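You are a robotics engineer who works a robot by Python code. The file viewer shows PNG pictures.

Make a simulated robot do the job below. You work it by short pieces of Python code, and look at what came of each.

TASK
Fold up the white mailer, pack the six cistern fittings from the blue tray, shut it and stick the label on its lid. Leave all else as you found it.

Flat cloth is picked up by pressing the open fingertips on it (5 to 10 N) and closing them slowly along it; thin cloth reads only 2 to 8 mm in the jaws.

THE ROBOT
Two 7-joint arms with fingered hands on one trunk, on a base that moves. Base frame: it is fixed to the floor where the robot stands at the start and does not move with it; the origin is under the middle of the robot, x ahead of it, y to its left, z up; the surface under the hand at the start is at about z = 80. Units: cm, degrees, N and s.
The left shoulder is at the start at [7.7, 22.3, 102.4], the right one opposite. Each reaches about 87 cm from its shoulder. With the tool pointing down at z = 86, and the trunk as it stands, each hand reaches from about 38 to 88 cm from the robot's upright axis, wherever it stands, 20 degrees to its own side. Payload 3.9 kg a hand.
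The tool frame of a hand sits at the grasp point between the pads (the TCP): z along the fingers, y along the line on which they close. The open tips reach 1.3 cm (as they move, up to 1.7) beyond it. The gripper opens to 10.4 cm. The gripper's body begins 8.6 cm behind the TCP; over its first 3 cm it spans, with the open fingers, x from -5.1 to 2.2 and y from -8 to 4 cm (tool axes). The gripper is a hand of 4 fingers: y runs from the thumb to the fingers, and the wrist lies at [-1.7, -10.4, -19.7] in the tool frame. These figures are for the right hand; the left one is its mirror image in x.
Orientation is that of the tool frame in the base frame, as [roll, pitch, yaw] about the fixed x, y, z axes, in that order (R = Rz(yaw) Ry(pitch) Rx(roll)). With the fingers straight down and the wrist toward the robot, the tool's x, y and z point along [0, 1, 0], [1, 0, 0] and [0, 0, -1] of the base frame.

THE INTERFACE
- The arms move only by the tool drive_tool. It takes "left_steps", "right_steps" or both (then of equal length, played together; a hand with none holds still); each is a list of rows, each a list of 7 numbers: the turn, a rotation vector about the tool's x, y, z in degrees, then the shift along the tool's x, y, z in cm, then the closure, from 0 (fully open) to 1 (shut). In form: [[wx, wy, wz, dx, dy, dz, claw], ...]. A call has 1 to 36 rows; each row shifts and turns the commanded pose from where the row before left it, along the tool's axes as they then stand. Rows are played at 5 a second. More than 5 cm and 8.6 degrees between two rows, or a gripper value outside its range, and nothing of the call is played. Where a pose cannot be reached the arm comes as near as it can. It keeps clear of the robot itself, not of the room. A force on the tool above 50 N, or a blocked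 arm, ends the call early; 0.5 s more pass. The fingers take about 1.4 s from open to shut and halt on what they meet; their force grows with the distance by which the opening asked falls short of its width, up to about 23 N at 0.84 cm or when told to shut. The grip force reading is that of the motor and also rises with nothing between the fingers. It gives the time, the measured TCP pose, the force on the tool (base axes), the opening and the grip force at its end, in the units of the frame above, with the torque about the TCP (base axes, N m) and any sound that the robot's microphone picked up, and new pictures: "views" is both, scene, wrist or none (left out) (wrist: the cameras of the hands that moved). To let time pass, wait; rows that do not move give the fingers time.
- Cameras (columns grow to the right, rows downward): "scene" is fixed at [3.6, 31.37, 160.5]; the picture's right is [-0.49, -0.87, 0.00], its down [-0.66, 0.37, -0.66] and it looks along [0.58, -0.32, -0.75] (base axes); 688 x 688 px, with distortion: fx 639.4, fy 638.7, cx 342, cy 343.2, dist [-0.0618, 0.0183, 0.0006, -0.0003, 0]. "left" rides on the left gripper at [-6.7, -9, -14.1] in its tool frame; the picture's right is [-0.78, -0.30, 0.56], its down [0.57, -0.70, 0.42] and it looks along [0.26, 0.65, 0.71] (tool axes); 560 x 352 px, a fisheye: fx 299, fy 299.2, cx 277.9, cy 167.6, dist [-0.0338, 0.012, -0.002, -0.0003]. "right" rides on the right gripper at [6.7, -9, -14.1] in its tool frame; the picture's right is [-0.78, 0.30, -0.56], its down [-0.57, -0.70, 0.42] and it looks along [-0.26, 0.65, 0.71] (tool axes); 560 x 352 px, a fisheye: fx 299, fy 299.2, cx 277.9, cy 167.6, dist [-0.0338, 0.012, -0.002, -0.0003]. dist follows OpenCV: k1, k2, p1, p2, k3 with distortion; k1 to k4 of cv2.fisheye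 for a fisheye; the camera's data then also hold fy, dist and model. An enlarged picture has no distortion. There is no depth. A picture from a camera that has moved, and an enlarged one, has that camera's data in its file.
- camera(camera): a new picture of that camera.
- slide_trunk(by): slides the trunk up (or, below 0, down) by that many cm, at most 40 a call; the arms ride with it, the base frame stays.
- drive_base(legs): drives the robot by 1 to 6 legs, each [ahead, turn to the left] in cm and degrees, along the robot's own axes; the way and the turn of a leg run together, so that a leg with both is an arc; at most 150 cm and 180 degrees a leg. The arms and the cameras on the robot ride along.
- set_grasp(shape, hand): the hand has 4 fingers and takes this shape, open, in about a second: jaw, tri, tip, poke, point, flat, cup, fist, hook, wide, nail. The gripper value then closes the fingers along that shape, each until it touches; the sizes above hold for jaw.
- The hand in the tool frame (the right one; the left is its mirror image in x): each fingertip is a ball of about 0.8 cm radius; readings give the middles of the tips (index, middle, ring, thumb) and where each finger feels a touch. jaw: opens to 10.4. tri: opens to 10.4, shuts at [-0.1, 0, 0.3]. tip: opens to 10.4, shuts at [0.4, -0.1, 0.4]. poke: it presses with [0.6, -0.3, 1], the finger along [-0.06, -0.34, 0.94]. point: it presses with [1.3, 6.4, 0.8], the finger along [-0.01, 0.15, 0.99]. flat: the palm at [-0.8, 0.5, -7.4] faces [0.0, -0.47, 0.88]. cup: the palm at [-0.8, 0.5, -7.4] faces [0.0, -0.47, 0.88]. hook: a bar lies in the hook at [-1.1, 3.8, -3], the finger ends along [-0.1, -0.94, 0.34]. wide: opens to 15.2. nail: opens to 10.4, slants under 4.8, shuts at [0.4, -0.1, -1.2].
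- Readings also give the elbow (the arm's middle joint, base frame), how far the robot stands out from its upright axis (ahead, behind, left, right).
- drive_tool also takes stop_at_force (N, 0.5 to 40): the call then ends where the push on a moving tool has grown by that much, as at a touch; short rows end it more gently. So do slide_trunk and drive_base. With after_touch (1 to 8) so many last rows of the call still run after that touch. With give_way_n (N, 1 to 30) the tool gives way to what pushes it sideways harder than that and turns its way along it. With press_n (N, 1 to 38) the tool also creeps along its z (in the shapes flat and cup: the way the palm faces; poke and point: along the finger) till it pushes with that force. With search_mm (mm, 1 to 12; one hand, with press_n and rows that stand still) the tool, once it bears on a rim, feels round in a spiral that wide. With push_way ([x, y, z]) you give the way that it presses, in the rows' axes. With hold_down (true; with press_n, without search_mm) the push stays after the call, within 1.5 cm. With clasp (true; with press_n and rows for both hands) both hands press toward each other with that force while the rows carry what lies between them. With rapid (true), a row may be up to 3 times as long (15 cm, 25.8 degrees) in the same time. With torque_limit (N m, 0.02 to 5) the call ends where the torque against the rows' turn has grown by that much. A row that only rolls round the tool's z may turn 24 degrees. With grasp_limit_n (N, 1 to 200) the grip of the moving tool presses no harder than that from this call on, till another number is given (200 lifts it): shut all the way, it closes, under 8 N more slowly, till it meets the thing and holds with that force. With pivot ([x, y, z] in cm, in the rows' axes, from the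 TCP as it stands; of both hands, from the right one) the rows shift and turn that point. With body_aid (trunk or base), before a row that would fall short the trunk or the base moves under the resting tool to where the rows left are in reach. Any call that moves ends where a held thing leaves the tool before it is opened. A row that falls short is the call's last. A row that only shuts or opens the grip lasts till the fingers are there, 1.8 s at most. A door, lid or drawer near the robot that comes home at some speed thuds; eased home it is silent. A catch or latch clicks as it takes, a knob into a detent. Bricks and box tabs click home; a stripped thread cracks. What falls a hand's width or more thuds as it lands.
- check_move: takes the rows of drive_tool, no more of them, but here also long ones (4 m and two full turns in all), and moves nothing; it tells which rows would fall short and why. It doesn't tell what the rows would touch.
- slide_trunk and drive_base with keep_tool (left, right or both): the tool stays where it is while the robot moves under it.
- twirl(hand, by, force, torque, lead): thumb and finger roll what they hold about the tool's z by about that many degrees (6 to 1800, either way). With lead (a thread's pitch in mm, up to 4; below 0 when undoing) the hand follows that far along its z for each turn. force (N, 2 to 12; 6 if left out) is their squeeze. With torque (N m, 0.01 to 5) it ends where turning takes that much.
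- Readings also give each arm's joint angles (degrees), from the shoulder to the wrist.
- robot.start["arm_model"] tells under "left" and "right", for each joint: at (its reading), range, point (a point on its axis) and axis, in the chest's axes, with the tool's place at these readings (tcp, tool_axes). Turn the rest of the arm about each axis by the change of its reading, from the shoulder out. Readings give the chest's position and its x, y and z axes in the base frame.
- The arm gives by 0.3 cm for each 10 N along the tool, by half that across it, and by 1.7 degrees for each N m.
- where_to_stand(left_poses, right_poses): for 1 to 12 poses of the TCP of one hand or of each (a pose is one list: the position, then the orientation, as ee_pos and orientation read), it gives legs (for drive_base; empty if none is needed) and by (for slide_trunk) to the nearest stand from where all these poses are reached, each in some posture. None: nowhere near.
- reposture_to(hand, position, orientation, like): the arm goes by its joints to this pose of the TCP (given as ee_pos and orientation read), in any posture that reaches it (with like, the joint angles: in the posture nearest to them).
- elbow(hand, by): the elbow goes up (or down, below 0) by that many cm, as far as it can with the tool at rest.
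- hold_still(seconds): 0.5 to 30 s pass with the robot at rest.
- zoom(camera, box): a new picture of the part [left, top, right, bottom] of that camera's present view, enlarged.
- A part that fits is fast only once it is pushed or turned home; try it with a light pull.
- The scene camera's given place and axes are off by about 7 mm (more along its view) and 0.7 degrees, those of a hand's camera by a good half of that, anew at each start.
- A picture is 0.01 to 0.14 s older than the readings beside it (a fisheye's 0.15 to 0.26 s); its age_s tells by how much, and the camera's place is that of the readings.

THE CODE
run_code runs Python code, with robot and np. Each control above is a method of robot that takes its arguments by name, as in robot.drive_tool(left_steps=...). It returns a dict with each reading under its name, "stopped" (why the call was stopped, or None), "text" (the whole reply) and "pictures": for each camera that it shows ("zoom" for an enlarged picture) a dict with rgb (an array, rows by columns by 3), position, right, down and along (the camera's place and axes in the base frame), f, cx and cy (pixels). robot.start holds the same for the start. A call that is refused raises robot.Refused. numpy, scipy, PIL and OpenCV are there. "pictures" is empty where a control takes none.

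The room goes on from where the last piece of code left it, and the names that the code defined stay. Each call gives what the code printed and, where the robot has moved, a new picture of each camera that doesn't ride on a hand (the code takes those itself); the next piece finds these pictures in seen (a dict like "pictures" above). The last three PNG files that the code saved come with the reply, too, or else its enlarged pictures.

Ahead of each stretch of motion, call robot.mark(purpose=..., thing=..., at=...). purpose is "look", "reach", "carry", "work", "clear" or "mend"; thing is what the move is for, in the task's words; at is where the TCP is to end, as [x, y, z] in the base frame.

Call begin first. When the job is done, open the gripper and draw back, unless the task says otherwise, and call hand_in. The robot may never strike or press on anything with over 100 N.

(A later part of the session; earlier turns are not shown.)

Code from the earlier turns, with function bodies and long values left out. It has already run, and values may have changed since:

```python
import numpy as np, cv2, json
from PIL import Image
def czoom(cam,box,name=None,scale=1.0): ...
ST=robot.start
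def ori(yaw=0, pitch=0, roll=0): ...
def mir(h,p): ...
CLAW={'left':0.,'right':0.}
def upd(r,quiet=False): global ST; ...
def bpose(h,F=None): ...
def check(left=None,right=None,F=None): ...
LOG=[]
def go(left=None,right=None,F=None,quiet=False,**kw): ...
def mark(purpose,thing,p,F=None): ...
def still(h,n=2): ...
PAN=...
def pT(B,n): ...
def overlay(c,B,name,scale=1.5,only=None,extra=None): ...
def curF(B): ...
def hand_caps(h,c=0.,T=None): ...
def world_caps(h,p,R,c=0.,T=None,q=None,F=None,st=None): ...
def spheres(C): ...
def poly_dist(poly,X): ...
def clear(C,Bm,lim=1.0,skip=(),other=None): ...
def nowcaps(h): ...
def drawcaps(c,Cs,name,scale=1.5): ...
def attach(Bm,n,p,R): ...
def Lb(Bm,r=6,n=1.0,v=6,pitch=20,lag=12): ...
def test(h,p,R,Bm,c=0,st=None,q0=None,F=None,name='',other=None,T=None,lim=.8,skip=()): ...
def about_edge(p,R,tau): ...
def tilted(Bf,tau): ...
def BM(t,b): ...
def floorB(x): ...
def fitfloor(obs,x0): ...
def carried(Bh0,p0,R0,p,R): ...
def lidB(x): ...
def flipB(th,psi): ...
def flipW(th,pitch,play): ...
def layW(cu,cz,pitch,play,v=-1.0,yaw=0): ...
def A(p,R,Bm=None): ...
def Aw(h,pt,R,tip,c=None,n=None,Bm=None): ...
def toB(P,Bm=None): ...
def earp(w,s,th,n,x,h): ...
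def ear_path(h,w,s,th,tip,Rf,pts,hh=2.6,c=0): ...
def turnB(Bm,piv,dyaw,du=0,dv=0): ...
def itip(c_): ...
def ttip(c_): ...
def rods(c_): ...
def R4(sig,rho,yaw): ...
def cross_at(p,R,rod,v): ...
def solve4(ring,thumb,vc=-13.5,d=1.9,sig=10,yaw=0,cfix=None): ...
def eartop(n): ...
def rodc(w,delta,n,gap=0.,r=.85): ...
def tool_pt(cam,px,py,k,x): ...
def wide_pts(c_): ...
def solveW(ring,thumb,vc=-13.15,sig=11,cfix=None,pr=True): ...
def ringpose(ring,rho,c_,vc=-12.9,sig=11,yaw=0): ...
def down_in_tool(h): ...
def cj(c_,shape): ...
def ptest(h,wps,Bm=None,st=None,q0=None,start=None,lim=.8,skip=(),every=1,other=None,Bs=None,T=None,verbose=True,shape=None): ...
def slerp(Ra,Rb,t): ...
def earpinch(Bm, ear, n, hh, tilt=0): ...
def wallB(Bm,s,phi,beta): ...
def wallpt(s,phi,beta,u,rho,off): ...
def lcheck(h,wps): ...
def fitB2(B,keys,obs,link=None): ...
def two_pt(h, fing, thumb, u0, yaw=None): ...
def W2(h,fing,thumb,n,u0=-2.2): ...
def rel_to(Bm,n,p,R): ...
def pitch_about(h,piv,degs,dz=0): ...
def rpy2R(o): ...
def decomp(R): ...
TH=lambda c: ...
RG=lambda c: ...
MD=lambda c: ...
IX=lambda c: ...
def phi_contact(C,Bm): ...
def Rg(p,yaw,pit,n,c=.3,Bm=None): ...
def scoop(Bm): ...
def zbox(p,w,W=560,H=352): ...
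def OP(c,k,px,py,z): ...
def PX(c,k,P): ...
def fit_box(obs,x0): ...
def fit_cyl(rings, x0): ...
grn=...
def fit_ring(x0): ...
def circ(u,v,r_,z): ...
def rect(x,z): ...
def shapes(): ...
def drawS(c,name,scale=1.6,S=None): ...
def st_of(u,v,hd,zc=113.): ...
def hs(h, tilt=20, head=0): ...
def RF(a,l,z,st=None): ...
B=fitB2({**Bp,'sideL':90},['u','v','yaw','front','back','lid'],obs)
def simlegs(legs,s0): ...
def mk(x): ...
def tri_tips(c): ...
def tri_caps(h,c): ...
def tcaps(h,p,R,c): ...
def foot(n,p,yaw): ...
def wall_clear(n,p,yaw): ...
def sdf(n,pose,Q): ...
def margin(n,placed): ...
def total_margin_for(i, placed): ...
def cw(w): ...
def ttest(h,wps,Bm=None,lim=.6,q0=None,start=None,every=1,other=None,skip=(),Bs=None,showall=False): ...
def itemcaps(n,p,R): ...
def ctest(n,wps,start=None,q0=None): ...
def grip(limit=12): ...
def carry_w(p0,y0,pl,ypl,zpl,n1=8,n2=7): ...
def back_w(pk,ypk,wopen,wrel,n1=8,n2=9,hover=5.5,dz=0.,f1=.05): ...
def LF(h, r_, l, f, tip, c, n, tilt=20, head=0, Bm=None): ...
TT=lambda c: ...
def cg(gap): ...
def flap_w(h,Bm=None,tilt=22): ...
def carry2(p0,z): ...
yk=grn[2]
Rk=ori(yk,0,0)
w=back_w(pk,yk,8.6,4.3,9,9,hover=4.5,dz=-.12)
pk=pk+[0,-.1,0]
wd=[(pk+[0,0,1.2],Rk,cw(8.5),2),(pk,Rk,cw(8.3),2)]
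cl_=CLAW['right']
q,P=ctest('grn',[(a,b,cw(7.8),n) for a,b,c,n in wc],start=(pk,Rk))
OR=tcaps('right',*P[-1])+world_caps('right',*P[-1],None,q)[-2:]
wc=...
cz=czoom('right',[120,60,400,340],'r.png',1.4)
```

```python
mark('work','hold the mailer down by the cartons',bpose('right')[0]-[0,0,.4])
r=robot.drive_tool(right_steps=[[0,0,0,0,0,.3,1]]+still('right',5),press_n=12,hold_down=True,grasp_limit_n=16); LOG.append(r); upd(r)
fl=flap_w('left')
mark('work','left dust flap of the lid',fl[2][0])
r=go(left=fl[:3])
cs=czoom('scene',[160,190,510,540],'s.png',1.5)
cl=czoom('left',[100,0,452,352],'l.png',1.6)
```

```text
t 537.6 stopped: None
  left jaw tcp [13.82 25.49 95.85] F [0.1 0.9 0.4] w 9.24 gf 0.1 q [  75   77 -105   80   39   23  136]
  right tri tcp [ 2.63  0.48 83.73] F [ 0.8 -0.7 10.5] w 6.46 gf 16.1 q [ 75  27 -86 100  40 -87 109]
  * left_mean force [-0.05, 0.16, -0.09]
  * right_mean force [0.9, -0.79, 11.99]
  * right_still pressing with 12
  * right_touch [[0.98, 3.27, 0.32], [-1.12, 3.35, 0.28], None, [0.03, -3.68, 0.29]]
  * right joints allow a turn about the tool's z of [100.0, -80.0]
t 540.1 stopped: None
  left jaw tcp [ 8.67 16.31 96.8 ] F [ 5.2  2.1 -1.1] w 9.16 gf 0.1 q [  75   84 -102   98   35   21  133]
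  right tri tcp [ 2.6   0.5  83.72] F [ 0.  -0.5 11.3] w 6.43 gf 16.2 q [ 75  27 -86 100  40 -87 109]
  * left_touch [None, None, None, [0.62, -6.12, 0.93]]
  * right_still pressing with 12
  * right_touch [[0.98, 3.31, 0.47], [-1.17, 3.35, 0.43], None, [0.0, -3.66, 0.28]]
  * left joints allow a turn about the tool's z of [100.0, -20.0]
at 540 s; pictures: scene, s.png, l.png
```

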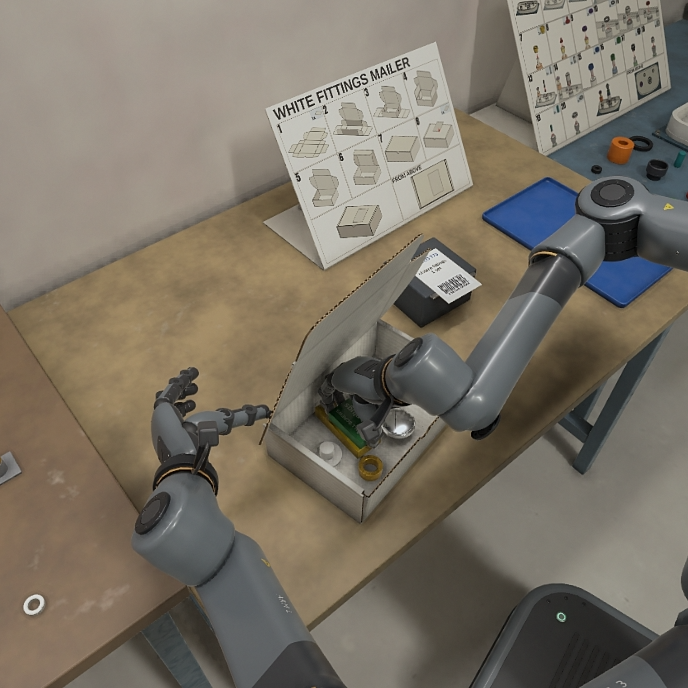

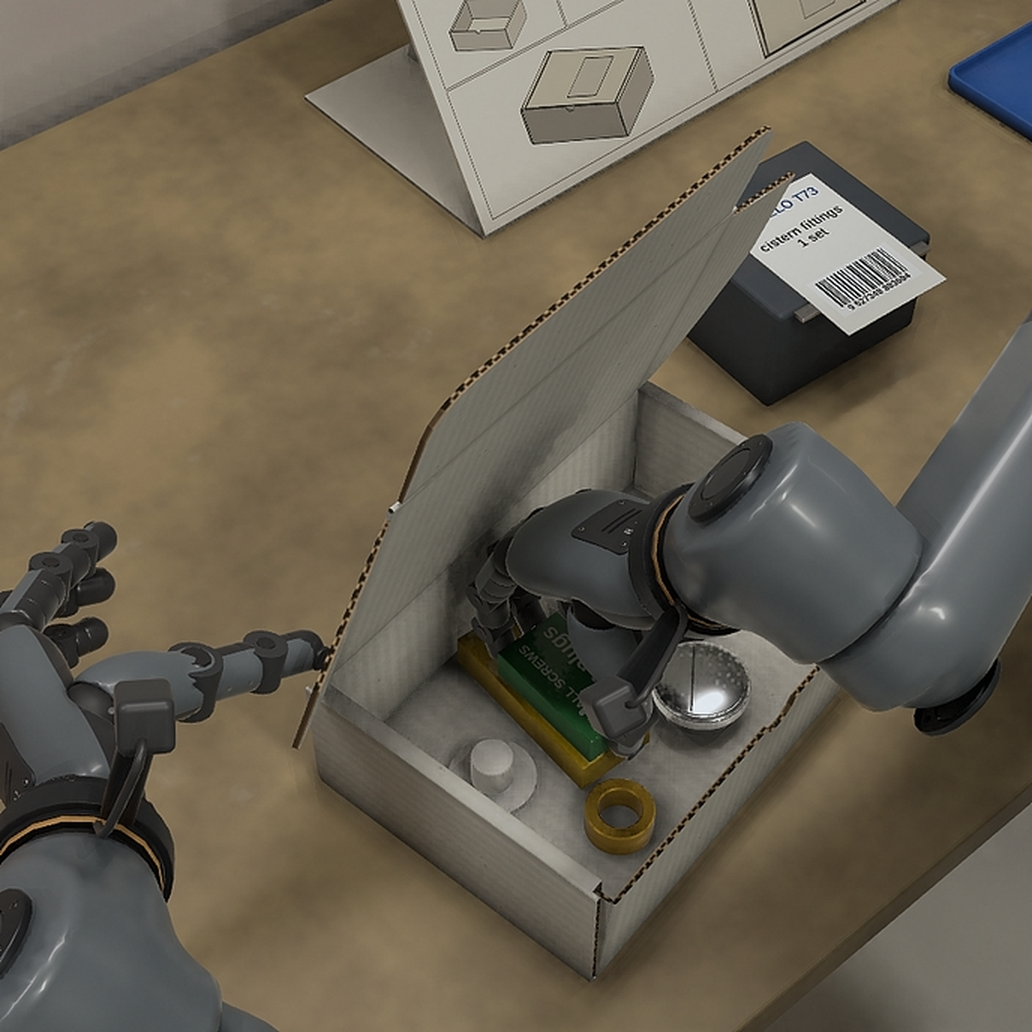

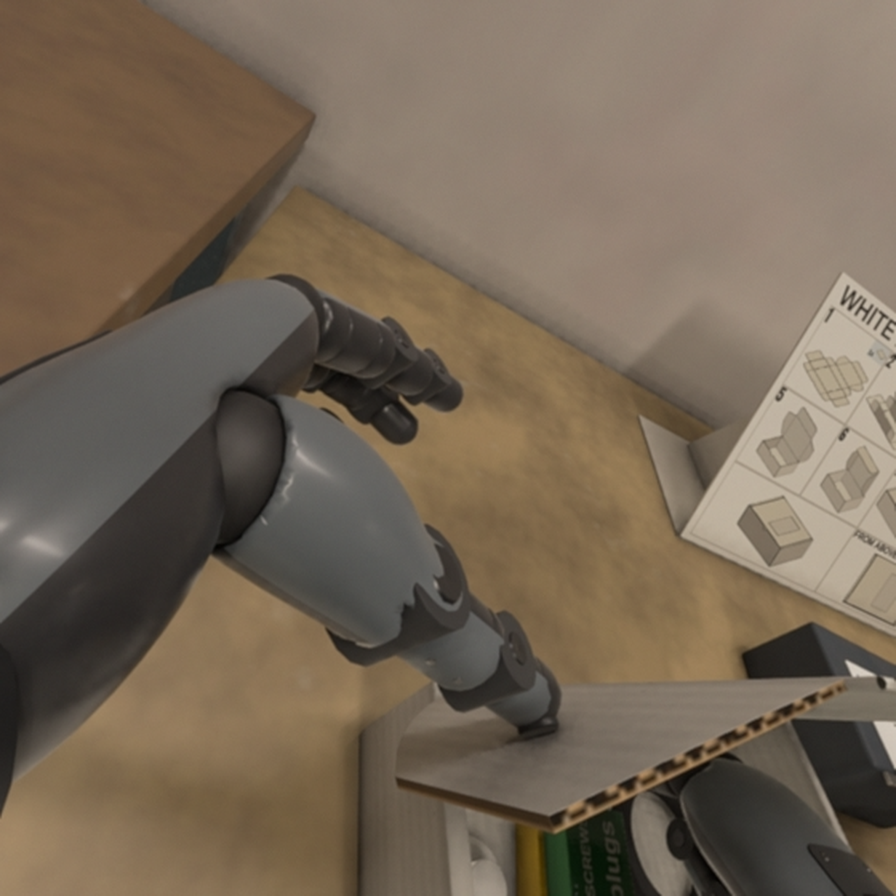

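```python
obs=[(cs,1.5,'lid',32.7,11.72,395,510),(cs,1.5,'dustL',29.6,18.6,318,690),(cs,1.5,'dustL',23.4,18.6,296,747),(cs,1.5,'dustR',29.6,-18.6,794,175),
     (cl,1.6,'dustL',29.6,18.6,555,825),(cl,1.6,'dustL',23.4,18.6,397,780),(cl,1.6,'dustL',32.1,11.72,845,685),(cs,1.5,'sideL',-8.55,12.8,592,979),(cs,1.5,'sideL',8.55,12.8,318,778),(cs,1.5,'front',-16.28,12.5,610,901)]
Bt=fitB2({**B,'lid':25,'dustL':30,'back':88},['u','v','yaw','back','lid','dustL'],obs)
overlay(cs,Bt,'s2.png',1.5)
def inpanel(Bm,n,P): Rn,t=pT(Bm,n); return Rn.T@(P-t)
p,R=bpose('left'); th=p+R@np.array(ST['left_fingertips'][3]); print('in lid',inpanel(Bt,'lid',th)-[16.2,11.72,0],'in flap',inpanel(Bt,'dustL',th)-[16.2,11.72,0],'in upright lid',inpanel(B,'lid',th)-[16.2,11.72,0])
```

```text
{'u': 1.93, 'v': -2.3, 'yaw': 10.88, 'back': 92.82, 'lid': 13.9, 'dustL': 22.52} res [2.1 2.5 1.8 2.4 5.9 3.3 0.6 1.4 4.  2.7]
in lid [9.77336953 4.10653636 0.30302733] in flap [ 9.77336953  3.9093647  -1.29318759] in upright lid [8.84461311 3.95136179 5.04008597]
at 540 s; pictures: s2.png
```

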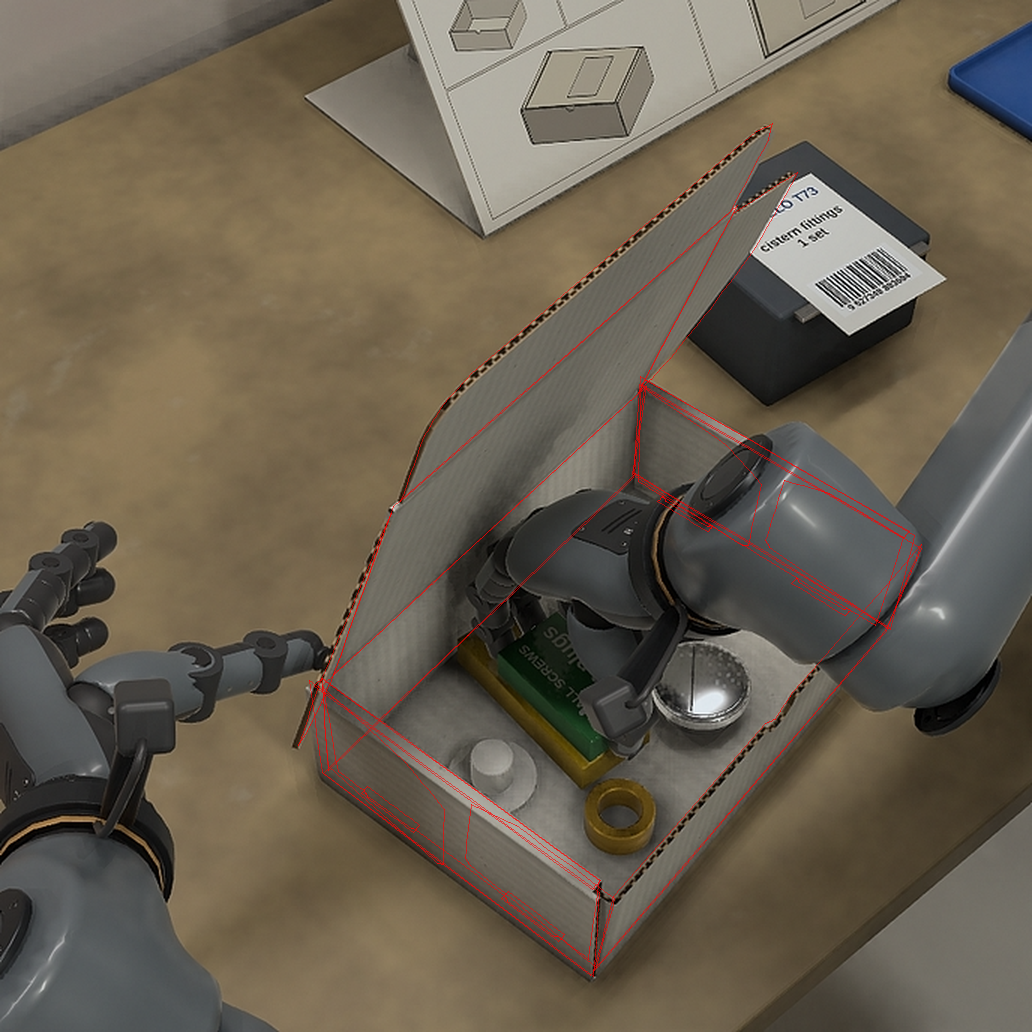

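```python
def fl_pts(h,T,tilt=22,Bm=None): return [LF(h,r_,l,f,TT(cg(g)),cg(g),n,tilt,hd,Bm) for r_,l,f,g,hd,n in T]
fl=fl_pts('left',[(8.5,4.3,7.1,11,8,2),(8.7,3,7.5,11,5,2),(9.3,1.1,6.5,10,2,2),(9.8,-.3,6,9.5,0,2)])
ttest('left',fl,other=nowcaps('right'),skip=('dustL','lid'),lim=1.5)
mark('work','left dust flap of the lid',fl[-1][0])
r=go(left=fl)
cs=czoom('scene',[160,190,510,540],'s.png',1.5)
cl=czoom('left',[100,0,452,352],'l.png',1.6)
```

```text
rows 8 end q [  81   79 -108   96   31   28  137] max dq 2
t 542.4 stopped: None
  left jaw tcp [ 8.48 10.97 97.8 ] F [ 3.5 -0.2 -0.1] w 7.78 gf 0.0 q [  79   80 -106   96   28   28  138]
  right tri tcp [ 2.57  0.48 83.72] F [-3.6 -0.7  9.8] w 6.42 gf 15.8 q [ 75  27 -86 101  40 -87 109]
  * left_touch [None, None, None, [0.59, -5.46, 0.33]]
  * right_still pressing with 12
  * right_touch [[0.99, 3.23, 0.43], [-1.09, 3.33, 0.45], None, [-0.03, -3.72, 0.26]]
  * left joints allow a turn about the tool's z of [90.0, -30.0]
at 543 s; pictures: scene, s.png, l.png
```

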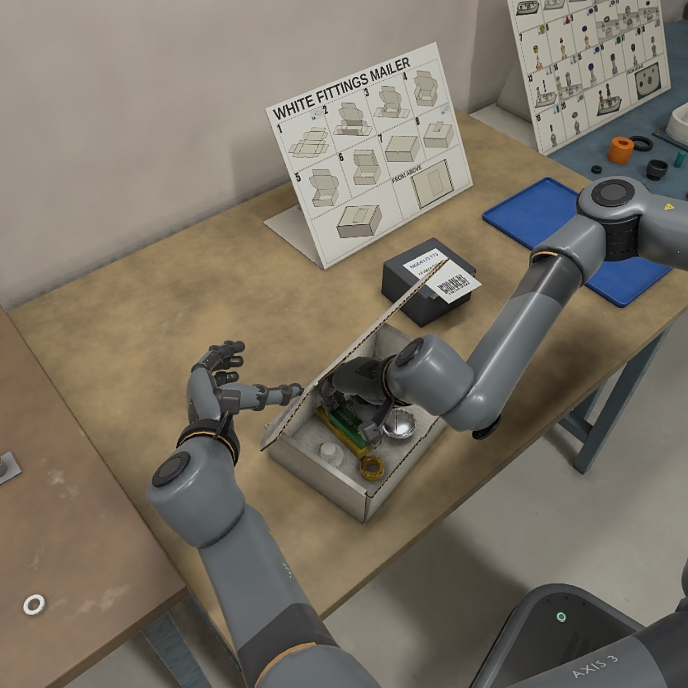

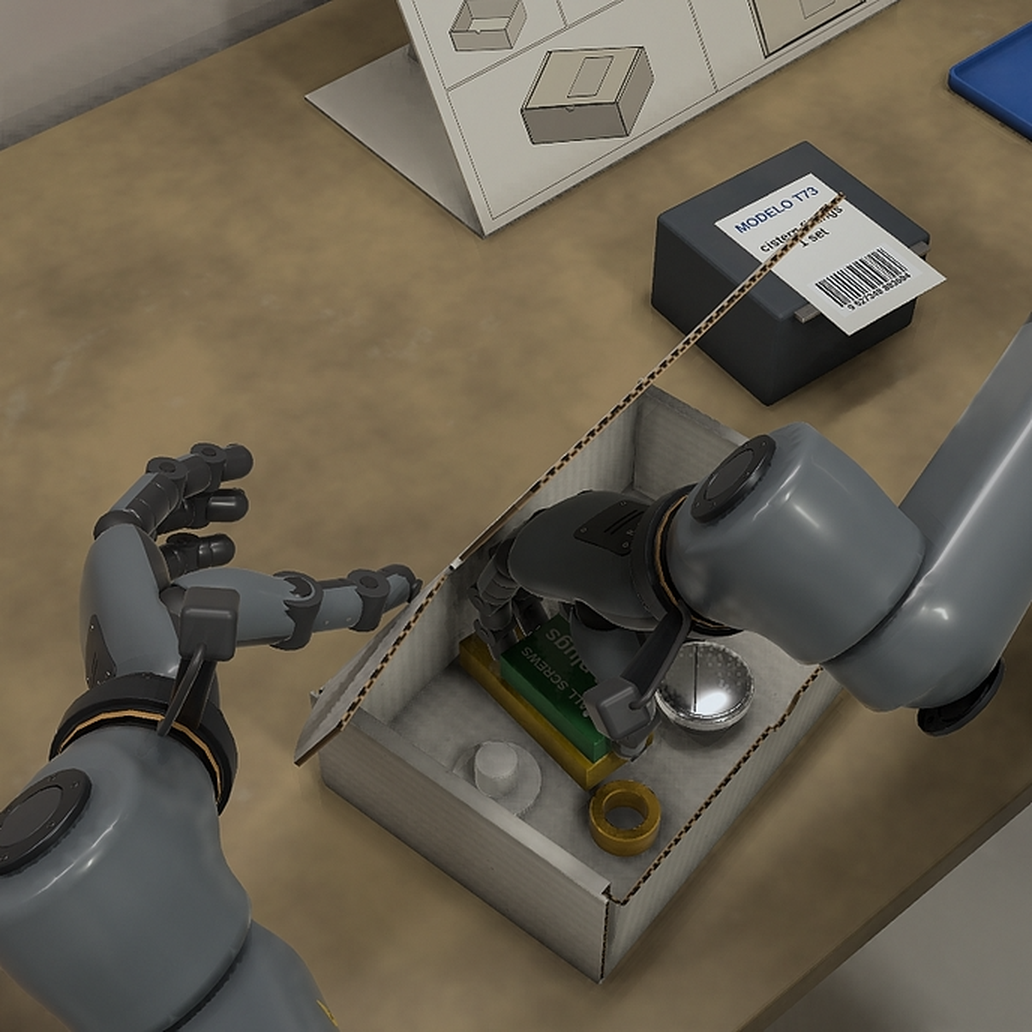

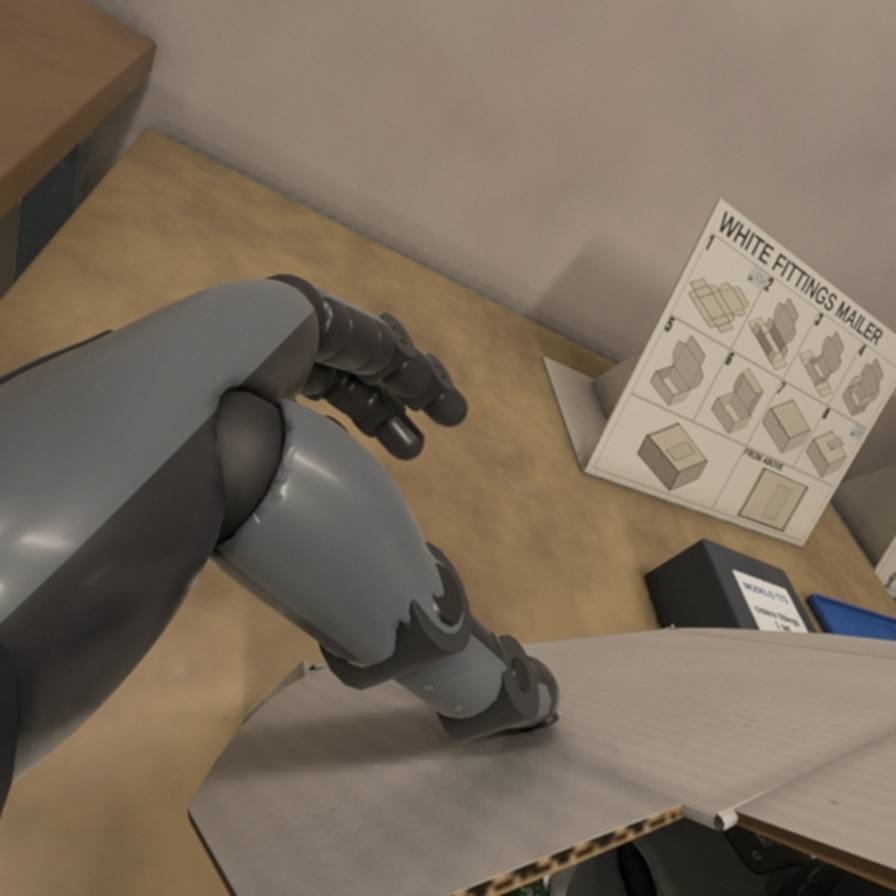

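```python
fl=fl_pts('left',[(8.6,2.6,3,10,8,3),(7.8,5.9,-.3,10.5,14,3)])
ttest('left',fl,other=nowcaps('right'),skip=('dustL','lid'),lim=1.0)
mark('mend','left dust flap of the lid',fl[-1][0])
r=go(left=fl)
cs=czoom('scene',[160,190,510,540],'s.png',1.5)
cl=czoom('left',[100,0,452,352],'l.png',1.6)
```

```text
rows 6 end q [  77   76 -106   86   41   22  131] max dq 3
t 545.1 stopped: None
  left jaw tcp [13.22 19.33 95.11] F [ 0.7  0.3 -0.6] w 8.99 gf 0.2 q [  73   76 -101   85   36   23  135]
  right tri tcp [ 2.59  0.51 83.71] F [-2.1 -2.8 10.9] w 6.42 gf 15.9 q [ 75  27 -86 100  40 -87 109]
  * right_still pressing with 12
  * right_touch [[1.0, 3.13, 0.41], [-1.15, 3.33, 0.38], None, [0.04, -3.66, 0.34]]
  * left joints allow a turn about the tool's z of [70.0, -30.0]
at 545 s; pictures: scene, s.png, l.png
```

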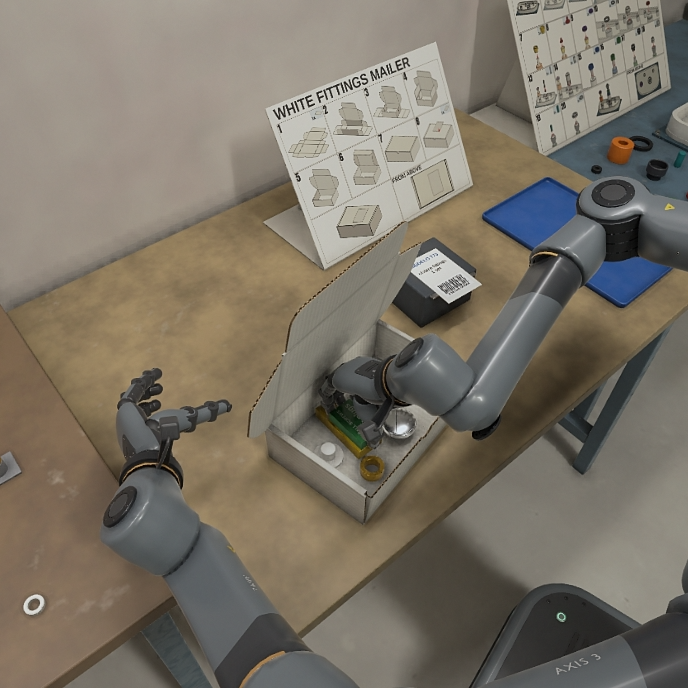

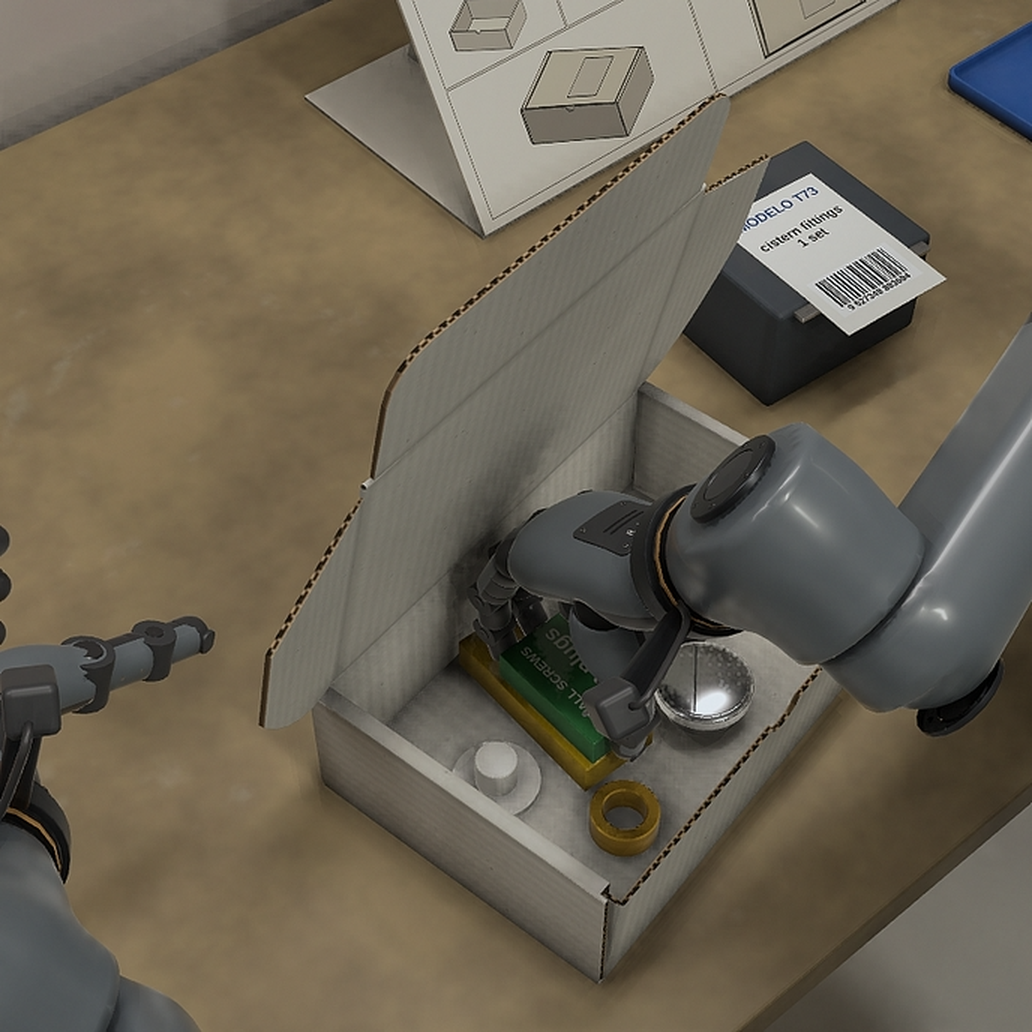

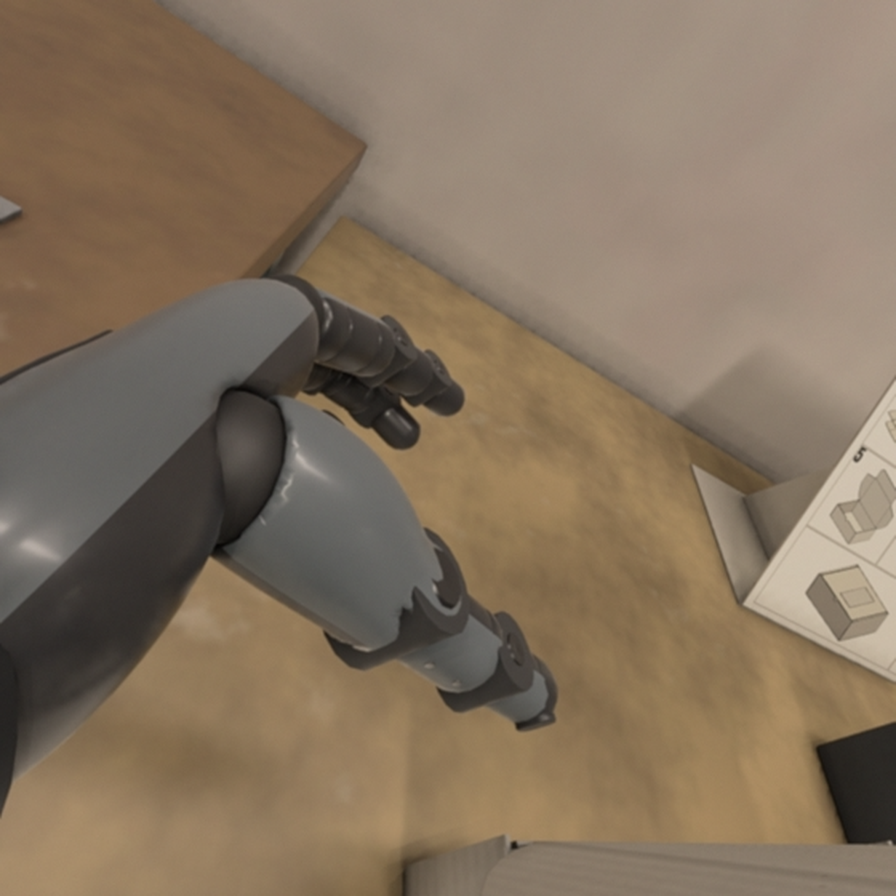

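```python
cs=czoom('scene',[160,190,510,540],'a.png',1.5)
obs=[(cs,1.5,'lid',32.7,11.72,366,486),(cs,1.5,'lid',32.7,-11.72,703,187),(cs,1.5,'dustL',29.6,18.6,268,655),(cs,1.5,'dustL',23.4,18.6,261,725),(cs,1.5,'dustR',29.6,-18.6,768,157),(cs,1.5,'sideL',-8.55,12.8,600,982),(cs,1.5,'sideL',8.55,12.8,323,783),(cs,1.5,'front',-16.28,12.5,617,903)]
B1=fitB2(B,['u','v','yaw','lid','dustL','dustR'],obs)
overlay(cs,B1,'b.png',1.5,only=['base','front','back','lid','tuck','dustL','dustR','sideL','sideR'])
for n in ['lid','tuck','dustL','dustR','back','front']: print(n,PAN[n])
r=robot.camera(camera='left'); Image.fromarray(r['pictures']['left']['rgb']).resize((1120,704),Image.LANCZOS).save('c.png')
```

```text
{'u': 1.67, 'v': -2.23, 'yaw': 11.47, 'lid': 18.75, 'dustL': 14.7, 'dustR': -0.15} res [2.9 0.8 1.7 1.8 0.5 0.2 2.7 2.3]
lid ('back', (16.2, 0), (0, -1), [(16.2, -11.72), (32.7, -11.72), (32.7, 11.72), (16.2, 11.72)])
tuck ('lid', (32.6, 0), (0, -1), [(32.6, -11.25), (37.7, -11.25), (39.3, -10.6), (40, -9), (40, 9), (39.3, 10.6), (37.7, 11.25), (32.6, 11.25)])
dustL ('lid', (0, 11.72), (1, 0), [(16.4, 11.72), (16.6, 12.8), (17.5, 14.3), (19.7, 16.5), (23.4, 18.6), (29.6, 18.6), (32.1, 11.72)])
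dustR ('lid', (0, -11.72), (-1, 0), [(16.4, -11.72), (16.6, -12.8), (17.5, -14.3), (19.7, -16.5), (23.4, -18.6), (29.6, -18.6), (32.1, -11.72)])
back ('base', (8.42, 0), (0, -1), [(8.42, -12.5), (16.2, -12.5), (16.2, 12.5), (8.42, 12.5)])
front ('base', (-8.42, 0), (0, 1), [(-8.42, -12.5), (-16.28, -12.5), (-16.28, -1.1), (-15.2, 0), (-16.28, 1.1), (-16.28, 12.5), (-8.42, 12.5)])
at 545 s; pictures: a.png, b.png, c.png
```

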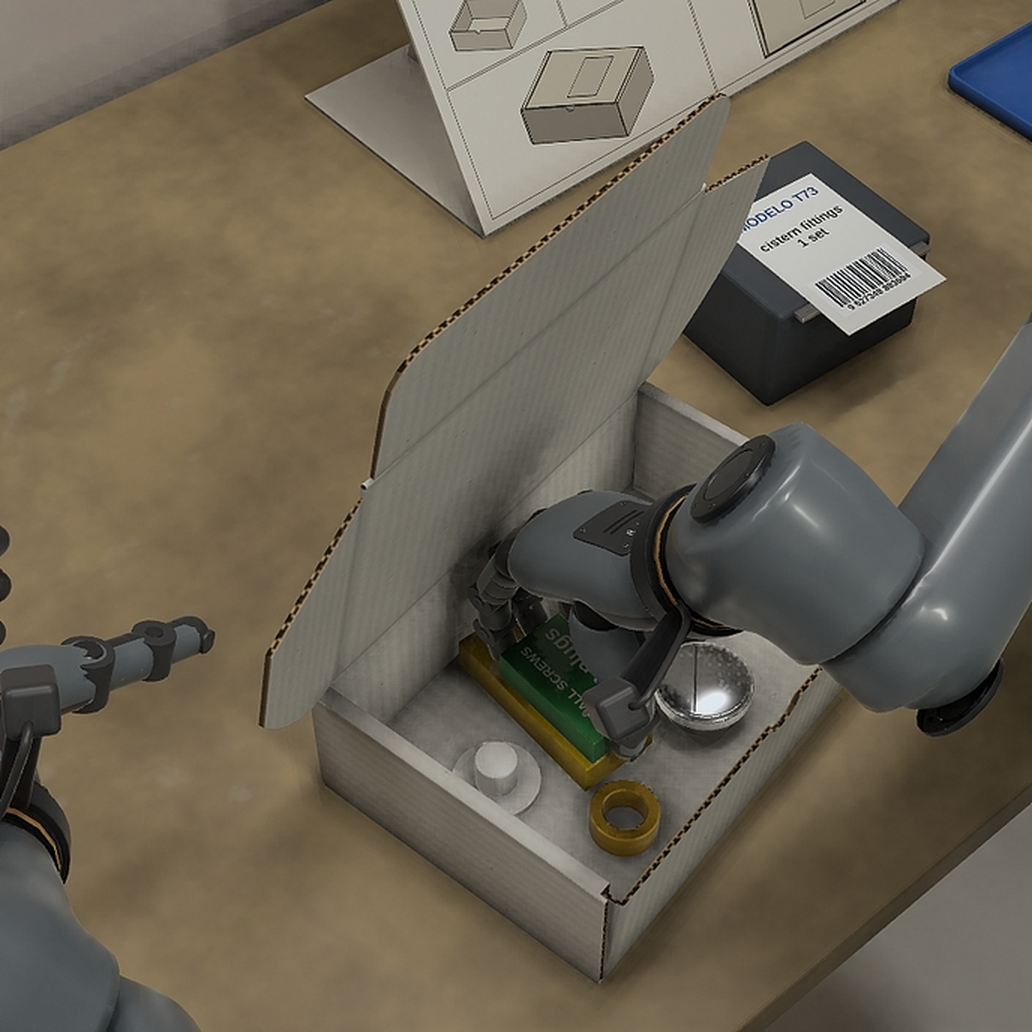

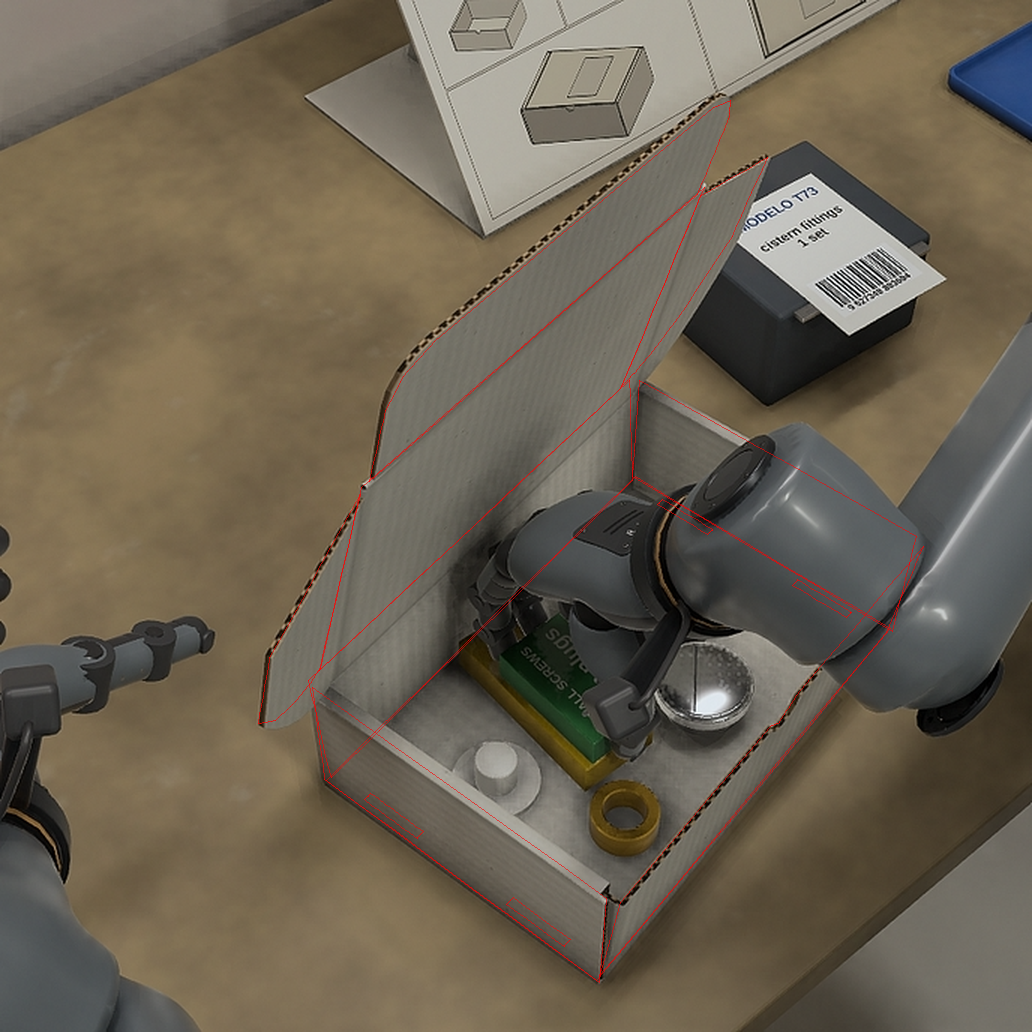

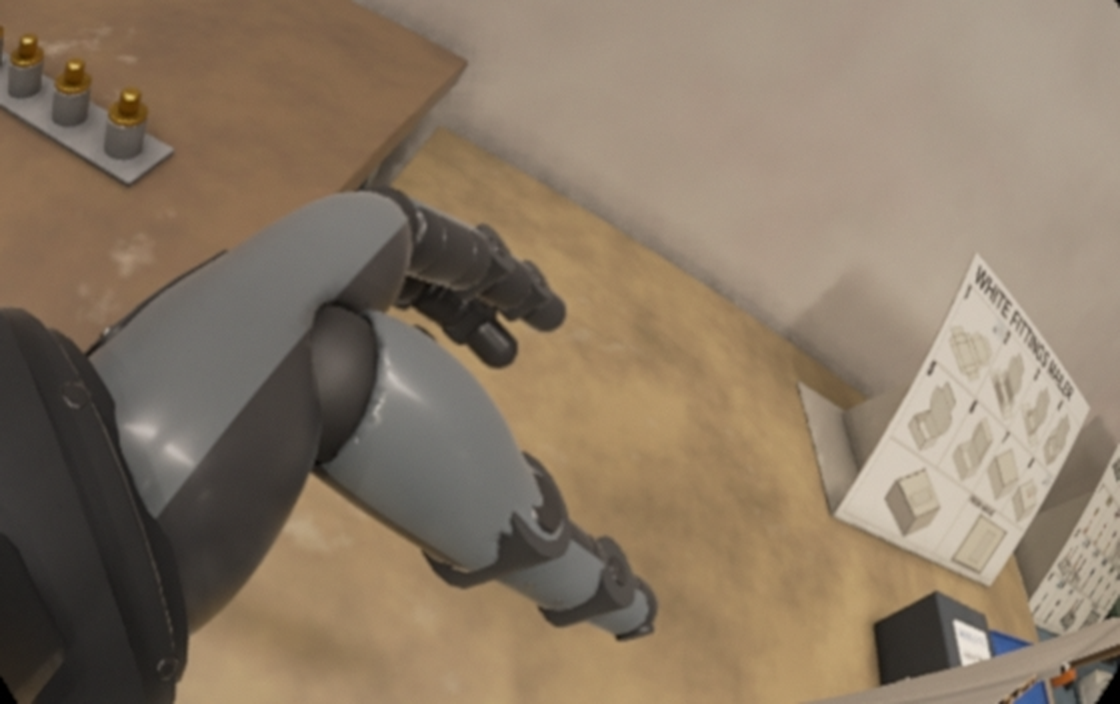

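```python
B=B1
C=nowcaps('right')
for a in [19,25,30,35,40,45,50]:
    print(a,clear(C,{**B,'lid':a},1.5,skip=('base','back','efL','ebL','efR','ebR','inL','inR','front')))
for h in ['left','right']:
    p,R=bpose(h); print(h,np.round(p,2),np.round(R,2),ST[h+'_joint angles'])
```

```text
19 
25 idx1/lid:1.5
30 idx1/lid:1.3 mid1/lid:1.4 idx2/lid:1.4 mid2/lid:1.5
35 idx1/lid:1.1 palm/lid:1.1 mid1/lid:1.2 idx2/lid:1.2 mid2/lid:1.3
40 palm/lid:0.5 idx1/lid:0.5 mid1/lid:0.8 idx2/lid:1.1 mid2/lid:1.1 ring1/lid:1.3
45 palm/lid:-0.1 idx1/lid:-0.0 mid1/lid:0.2 flange/tuck:0.5 wrist/tuck:0.5 ring1/lid:0.6 idx2/lid:0.9 mid2/lid:0.9 flange/lid:1.0 ring2/lid:1.3
50 flange/tuck:-1.6 wrist/tuck:-1.6 palm/lid:-0.8 idx1/lid:-0.6 mid1/lid:-0.4 flange/lid:-0.3 ring1/lid:-0.1 idx2/lid:0.6 mid2/lid:0.7 ring2/lid:1.1
left [13.22 19.33 95.11] [[-0.24  0.91  0.35]
 [ 0.32  0.41 -0.85]
 [-0.92 -0.1  -0.39]] [73.1, 75.5, -101.2, 84.7, 36.1, 22.6, 134.8]
right [ 2.59  0.51 83.71] [[-0.01  1.    0.  ]
 [ 1.    0.01  0.01]
 [ 0.01  0.   -1.  ]] [75.2, 26.6, -85.7, 100.5, 39.9, -87.2, 108.7]
at 545 s; pictures: none, as the robot has not moved
```

```python
def thumb_wp(h,th,rho,r_,Bpos,Bori,gap,head,n,tilt=22,off=1.2):
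    t=np.radians(th); l=rho*np.cos(t)+off*np.sin(t); f=rho*np.sin(t)-off*np.cos(t)
    c=cg(gap); p0,R0,_,_=LF(h,r_,l,f,TT(c),c,n,tilt,head,Bpos); tip=p0+R0@mir(h,TT(c))
    _,R,_,_=LF(h,r_,l,f,TT(c),c,n,tilt,head,Bori)
    return (tip-R@mir(h,TT(c)),R,c,n)
def thumb_in(h,Bm):
    p,R=bpose(h); T=np.array(ST[h+'_fingertips']); X=np.array([inpanel(Bm,'lid',p+R@t) for t in T]); k=1 if h=='left' else -1
    return np.round(np.c_[X[:,0]-16.2,k*X[:,1]-11.72,X[:,2]],2)
print(ST['left_fingertips']); print(thumb_in('left',B))
Bo={**B,'lid':10}
w=[thumb_wp('left',14,5.9,7.9,B,Bo,10.5,12,3),thumb_wp('left',35,5.8,7.9,{**B,'lid':29,'back':88},Bo,10.5,12,5)]
for x in w: print(np.round(x[0],1))
ttest('left',w[:1],B,lim=1.0,showall=True)
ttest('left',w[1:],{**B,'lid':29,'back':88,'dustL':35},lim=1.0,showall=True,start=w[0][:3])
```

```text
[[-1.22, 5.27, 0.42], [1.03, 5.16, 0.35], [3.36, 5.15, 0.07], [0.02, -5.22, 0.27]]
[[  4.63   7.47 -13.38]
 [  2.79   8.32 -12.41]
 [  0.93   9.41 -11.47]
 [  7.03   5.69  -3.25]]
[ 9.7 18.8 96. ]
[ 6.  17.4 94.4]
0 [12.2 19.2 95.4] [ 71  78 -98  89  42  21 125]  | 
1 [10.7 18.9 95.8] [ 64  81 -90  94  47  21 114]  | 
2 [ 9.7 18.8 96. ] [ 59  82 -85  97  50  21 108]  | thT/dustL:0.3 th2/dustL:0.9
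rows 3 end q [ 59  82 -85  97  50  21 108] max dq 11
Traceback (most recent call last):
  File "code216", line 14, in <module>
    ttest('left',w[1:],{**B,'lid':29,'back':88,'dustL':35},lim=1.0,showall=True,start=w[0][:3])
    ~~~~~^^^^^^^^^^^^^^^^^^^^^^^^^^^^^^^^^^^^^^^^^^^^^^^^^^^^^^^^^^^^^^^^^^^^^^^^^^^^^^^^^^^^^^
  File "code189", line 4, in ttest
    P=sample(h,wps,F0,start); q=np.array(ST[h+'_joint angles'] if q0 is None else q0,float); mx=0
  File "code12", line 31, in sample
    p0,R0=start if start is not None else bpose(h,F)
    ^^^^^
ValueError: too many values to unpack (expected 2)
at 545 s; pictures: none, as the robot has not moved
```

```python
mark('work','left dust flap of the white mailer',w[1][0])
wl=[w[0],w[1],(w[1][0],w[1][1],w[1][2],2)]
r=go(left=wl)
cs=czoom('scene',[160,190,510,540],'a.png',1.5)
overlay(cs,{**B,'lid':29,'back':88,'dustL':35},'b.png',1.5,only=['back','lid','tuck','dustL','dustR','sideL'])
```

```text
t 547.6 stopped: None
  left jaw tcp [ 6.09 17.46 94.38] F [3.4 0.8 0.3] w 8.6 gf 0.1 q [ 48  87 -75 106  57  17  97]
  right tri tcp [ 2.6   0.52 83.7 ] F [-3.3 -2.3 11.7] w 6.42 gf 16.3 q [ 75  27 -86 101  40 -87 109]
  * left_mean force [2.64, 1.86, 1.24]
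  * left_touch [None, None, None, [-0.56, -5.84, 1.09]]
  * right_mean force [-2.08, -2.45, 11.4]
  * right_still pressing with 12
  * right_touch [[1.02, 3.22, 0.4], [-1.13, 3.31, 0.42], None, [-0.04, -3.66, 0.29]]
  * left joints allow a turn about the tool's z of [110.0, -20.0]
at 548 s; pictures: scene, a.png, b.png
```

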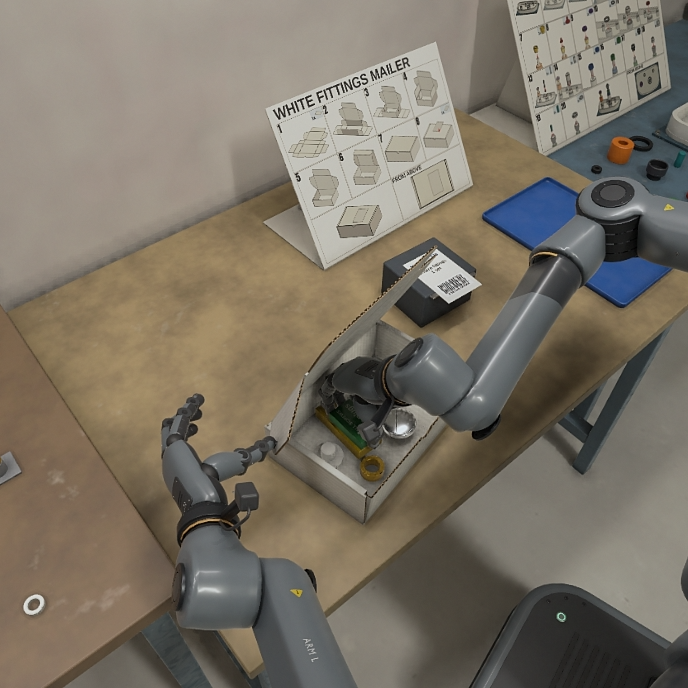

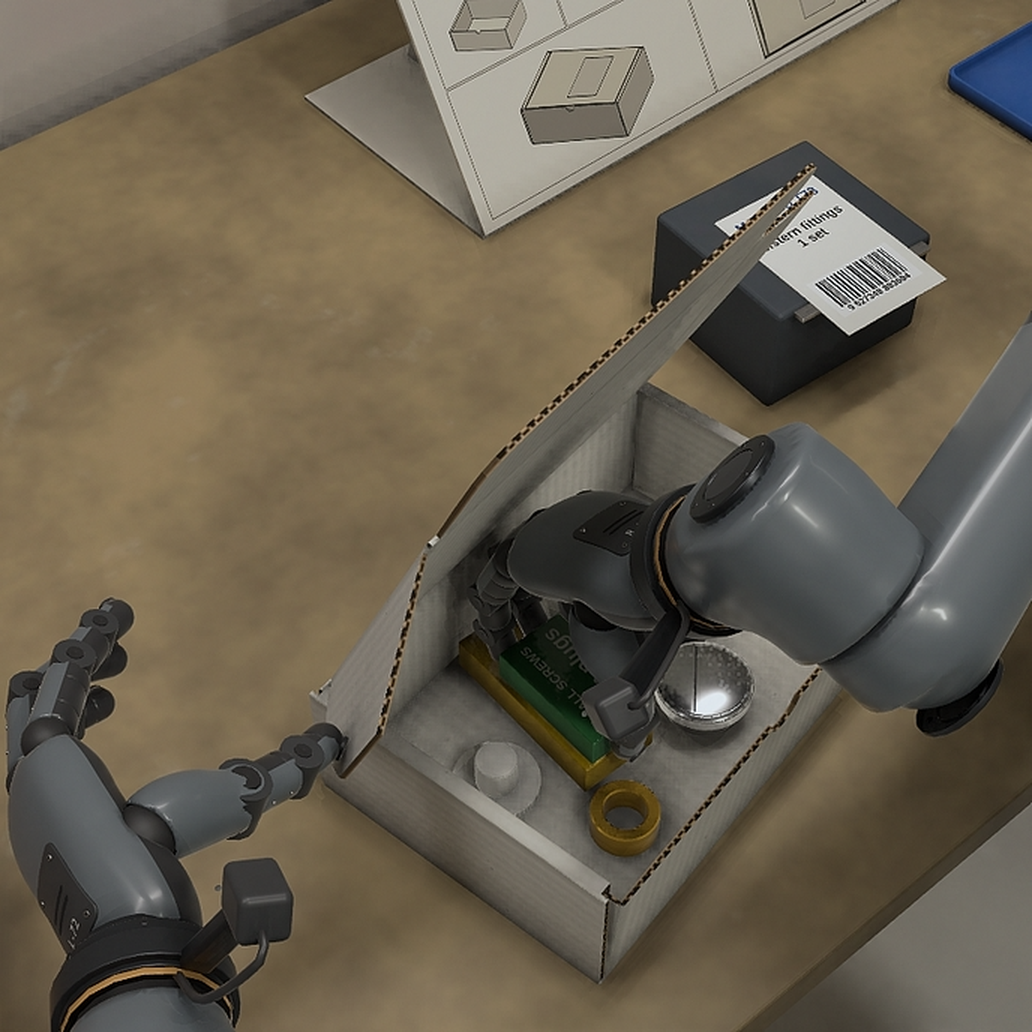

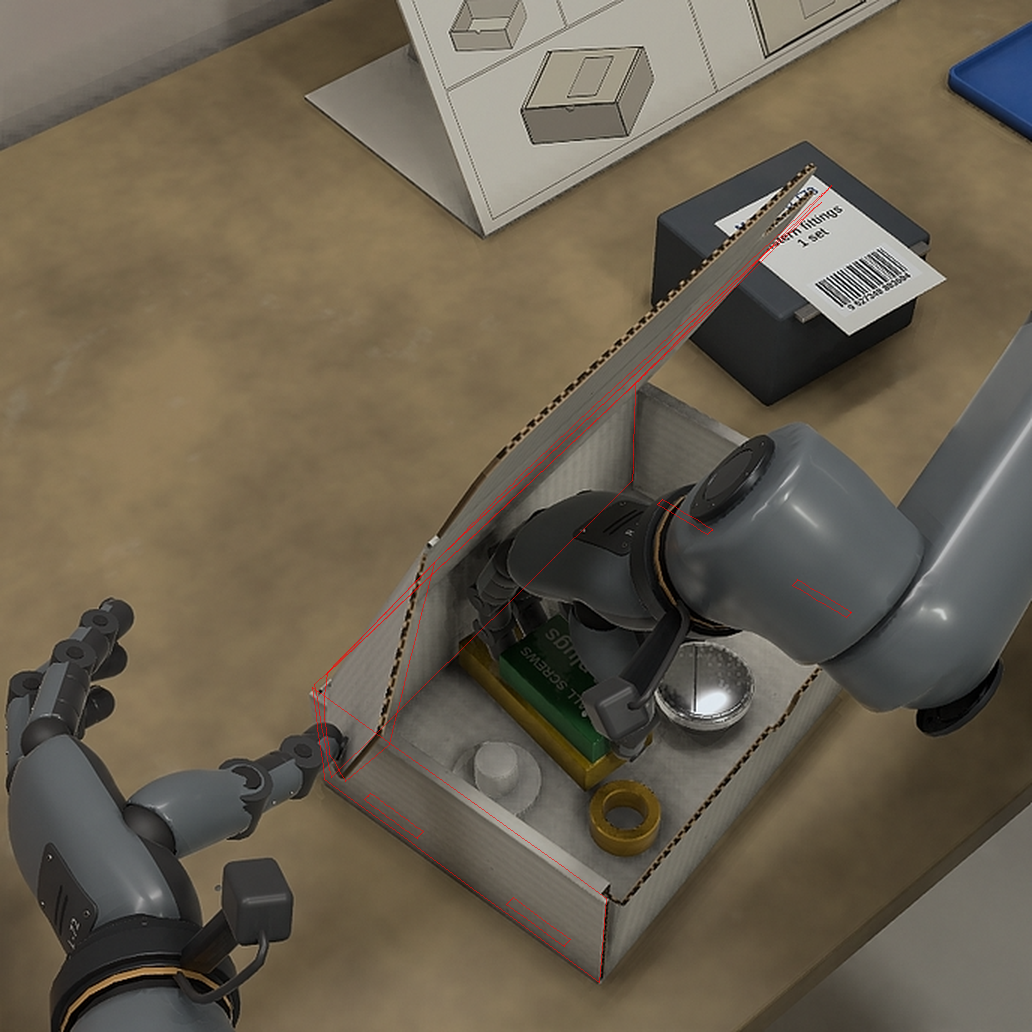

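```python
obs=[(cs,1.5,'lid',32.7,11.72,433,542),(cs,1.5,'dustL',29.6,18.6,381,733),(cs,1.5,'dustL',23.4,18.6,343,776),(cs,1.5,'dustR',29.6,-18.6,808,195),(cs,1.5,'tuck',40,-9,812,165),(cs,1.5,'back',16.2,12.5,312,694)]
B2=fitB2(B,['back','lid','dustL'],obs[:5])
print(thumb_in('left',B2))
p,R=bpose('left'); t=p+R@np.array(ST['left_fingertips'][3]); print(inpanel(B2,'dustL',t)-[16.2,11.72,0]); t=p+R@np.array(ST['left_touch'][3]); print(inpanel(B2,'dustL',t)-[16.2,11.72,0])
B3=fitB2(B,['lid','dustL'],obs[:5]);  t=p+R@np.array(ST['left_fingertips'][3]); print(inpanel(B3,'dustL',t)-[16.2,11.72,0])
```

```text
{'back': 92.77, 'lid': 19.95, 'dustL': 32.96} res [2.3 0.7 1.  6.5 6.7]
[[ 5.2   7.01 -8.06]
 [ 3.33  7.88 -7.15]
 [ 1.46  8.99 -6.28]
 [ 7.34  5.25  2.11]]
[ 7.33623557  5.55138197 -1.08241328]
[ 7.65266179  4.89317405 -0.24788541]
{'lid': 30.44, 'dustL': 37.18} res [ 6.5  1.   1.8  0.8 11.5]
[ 7.89975032  5.81500313 -1.01556977]
at 548 s; pictures: none, as the robot has not moved
```

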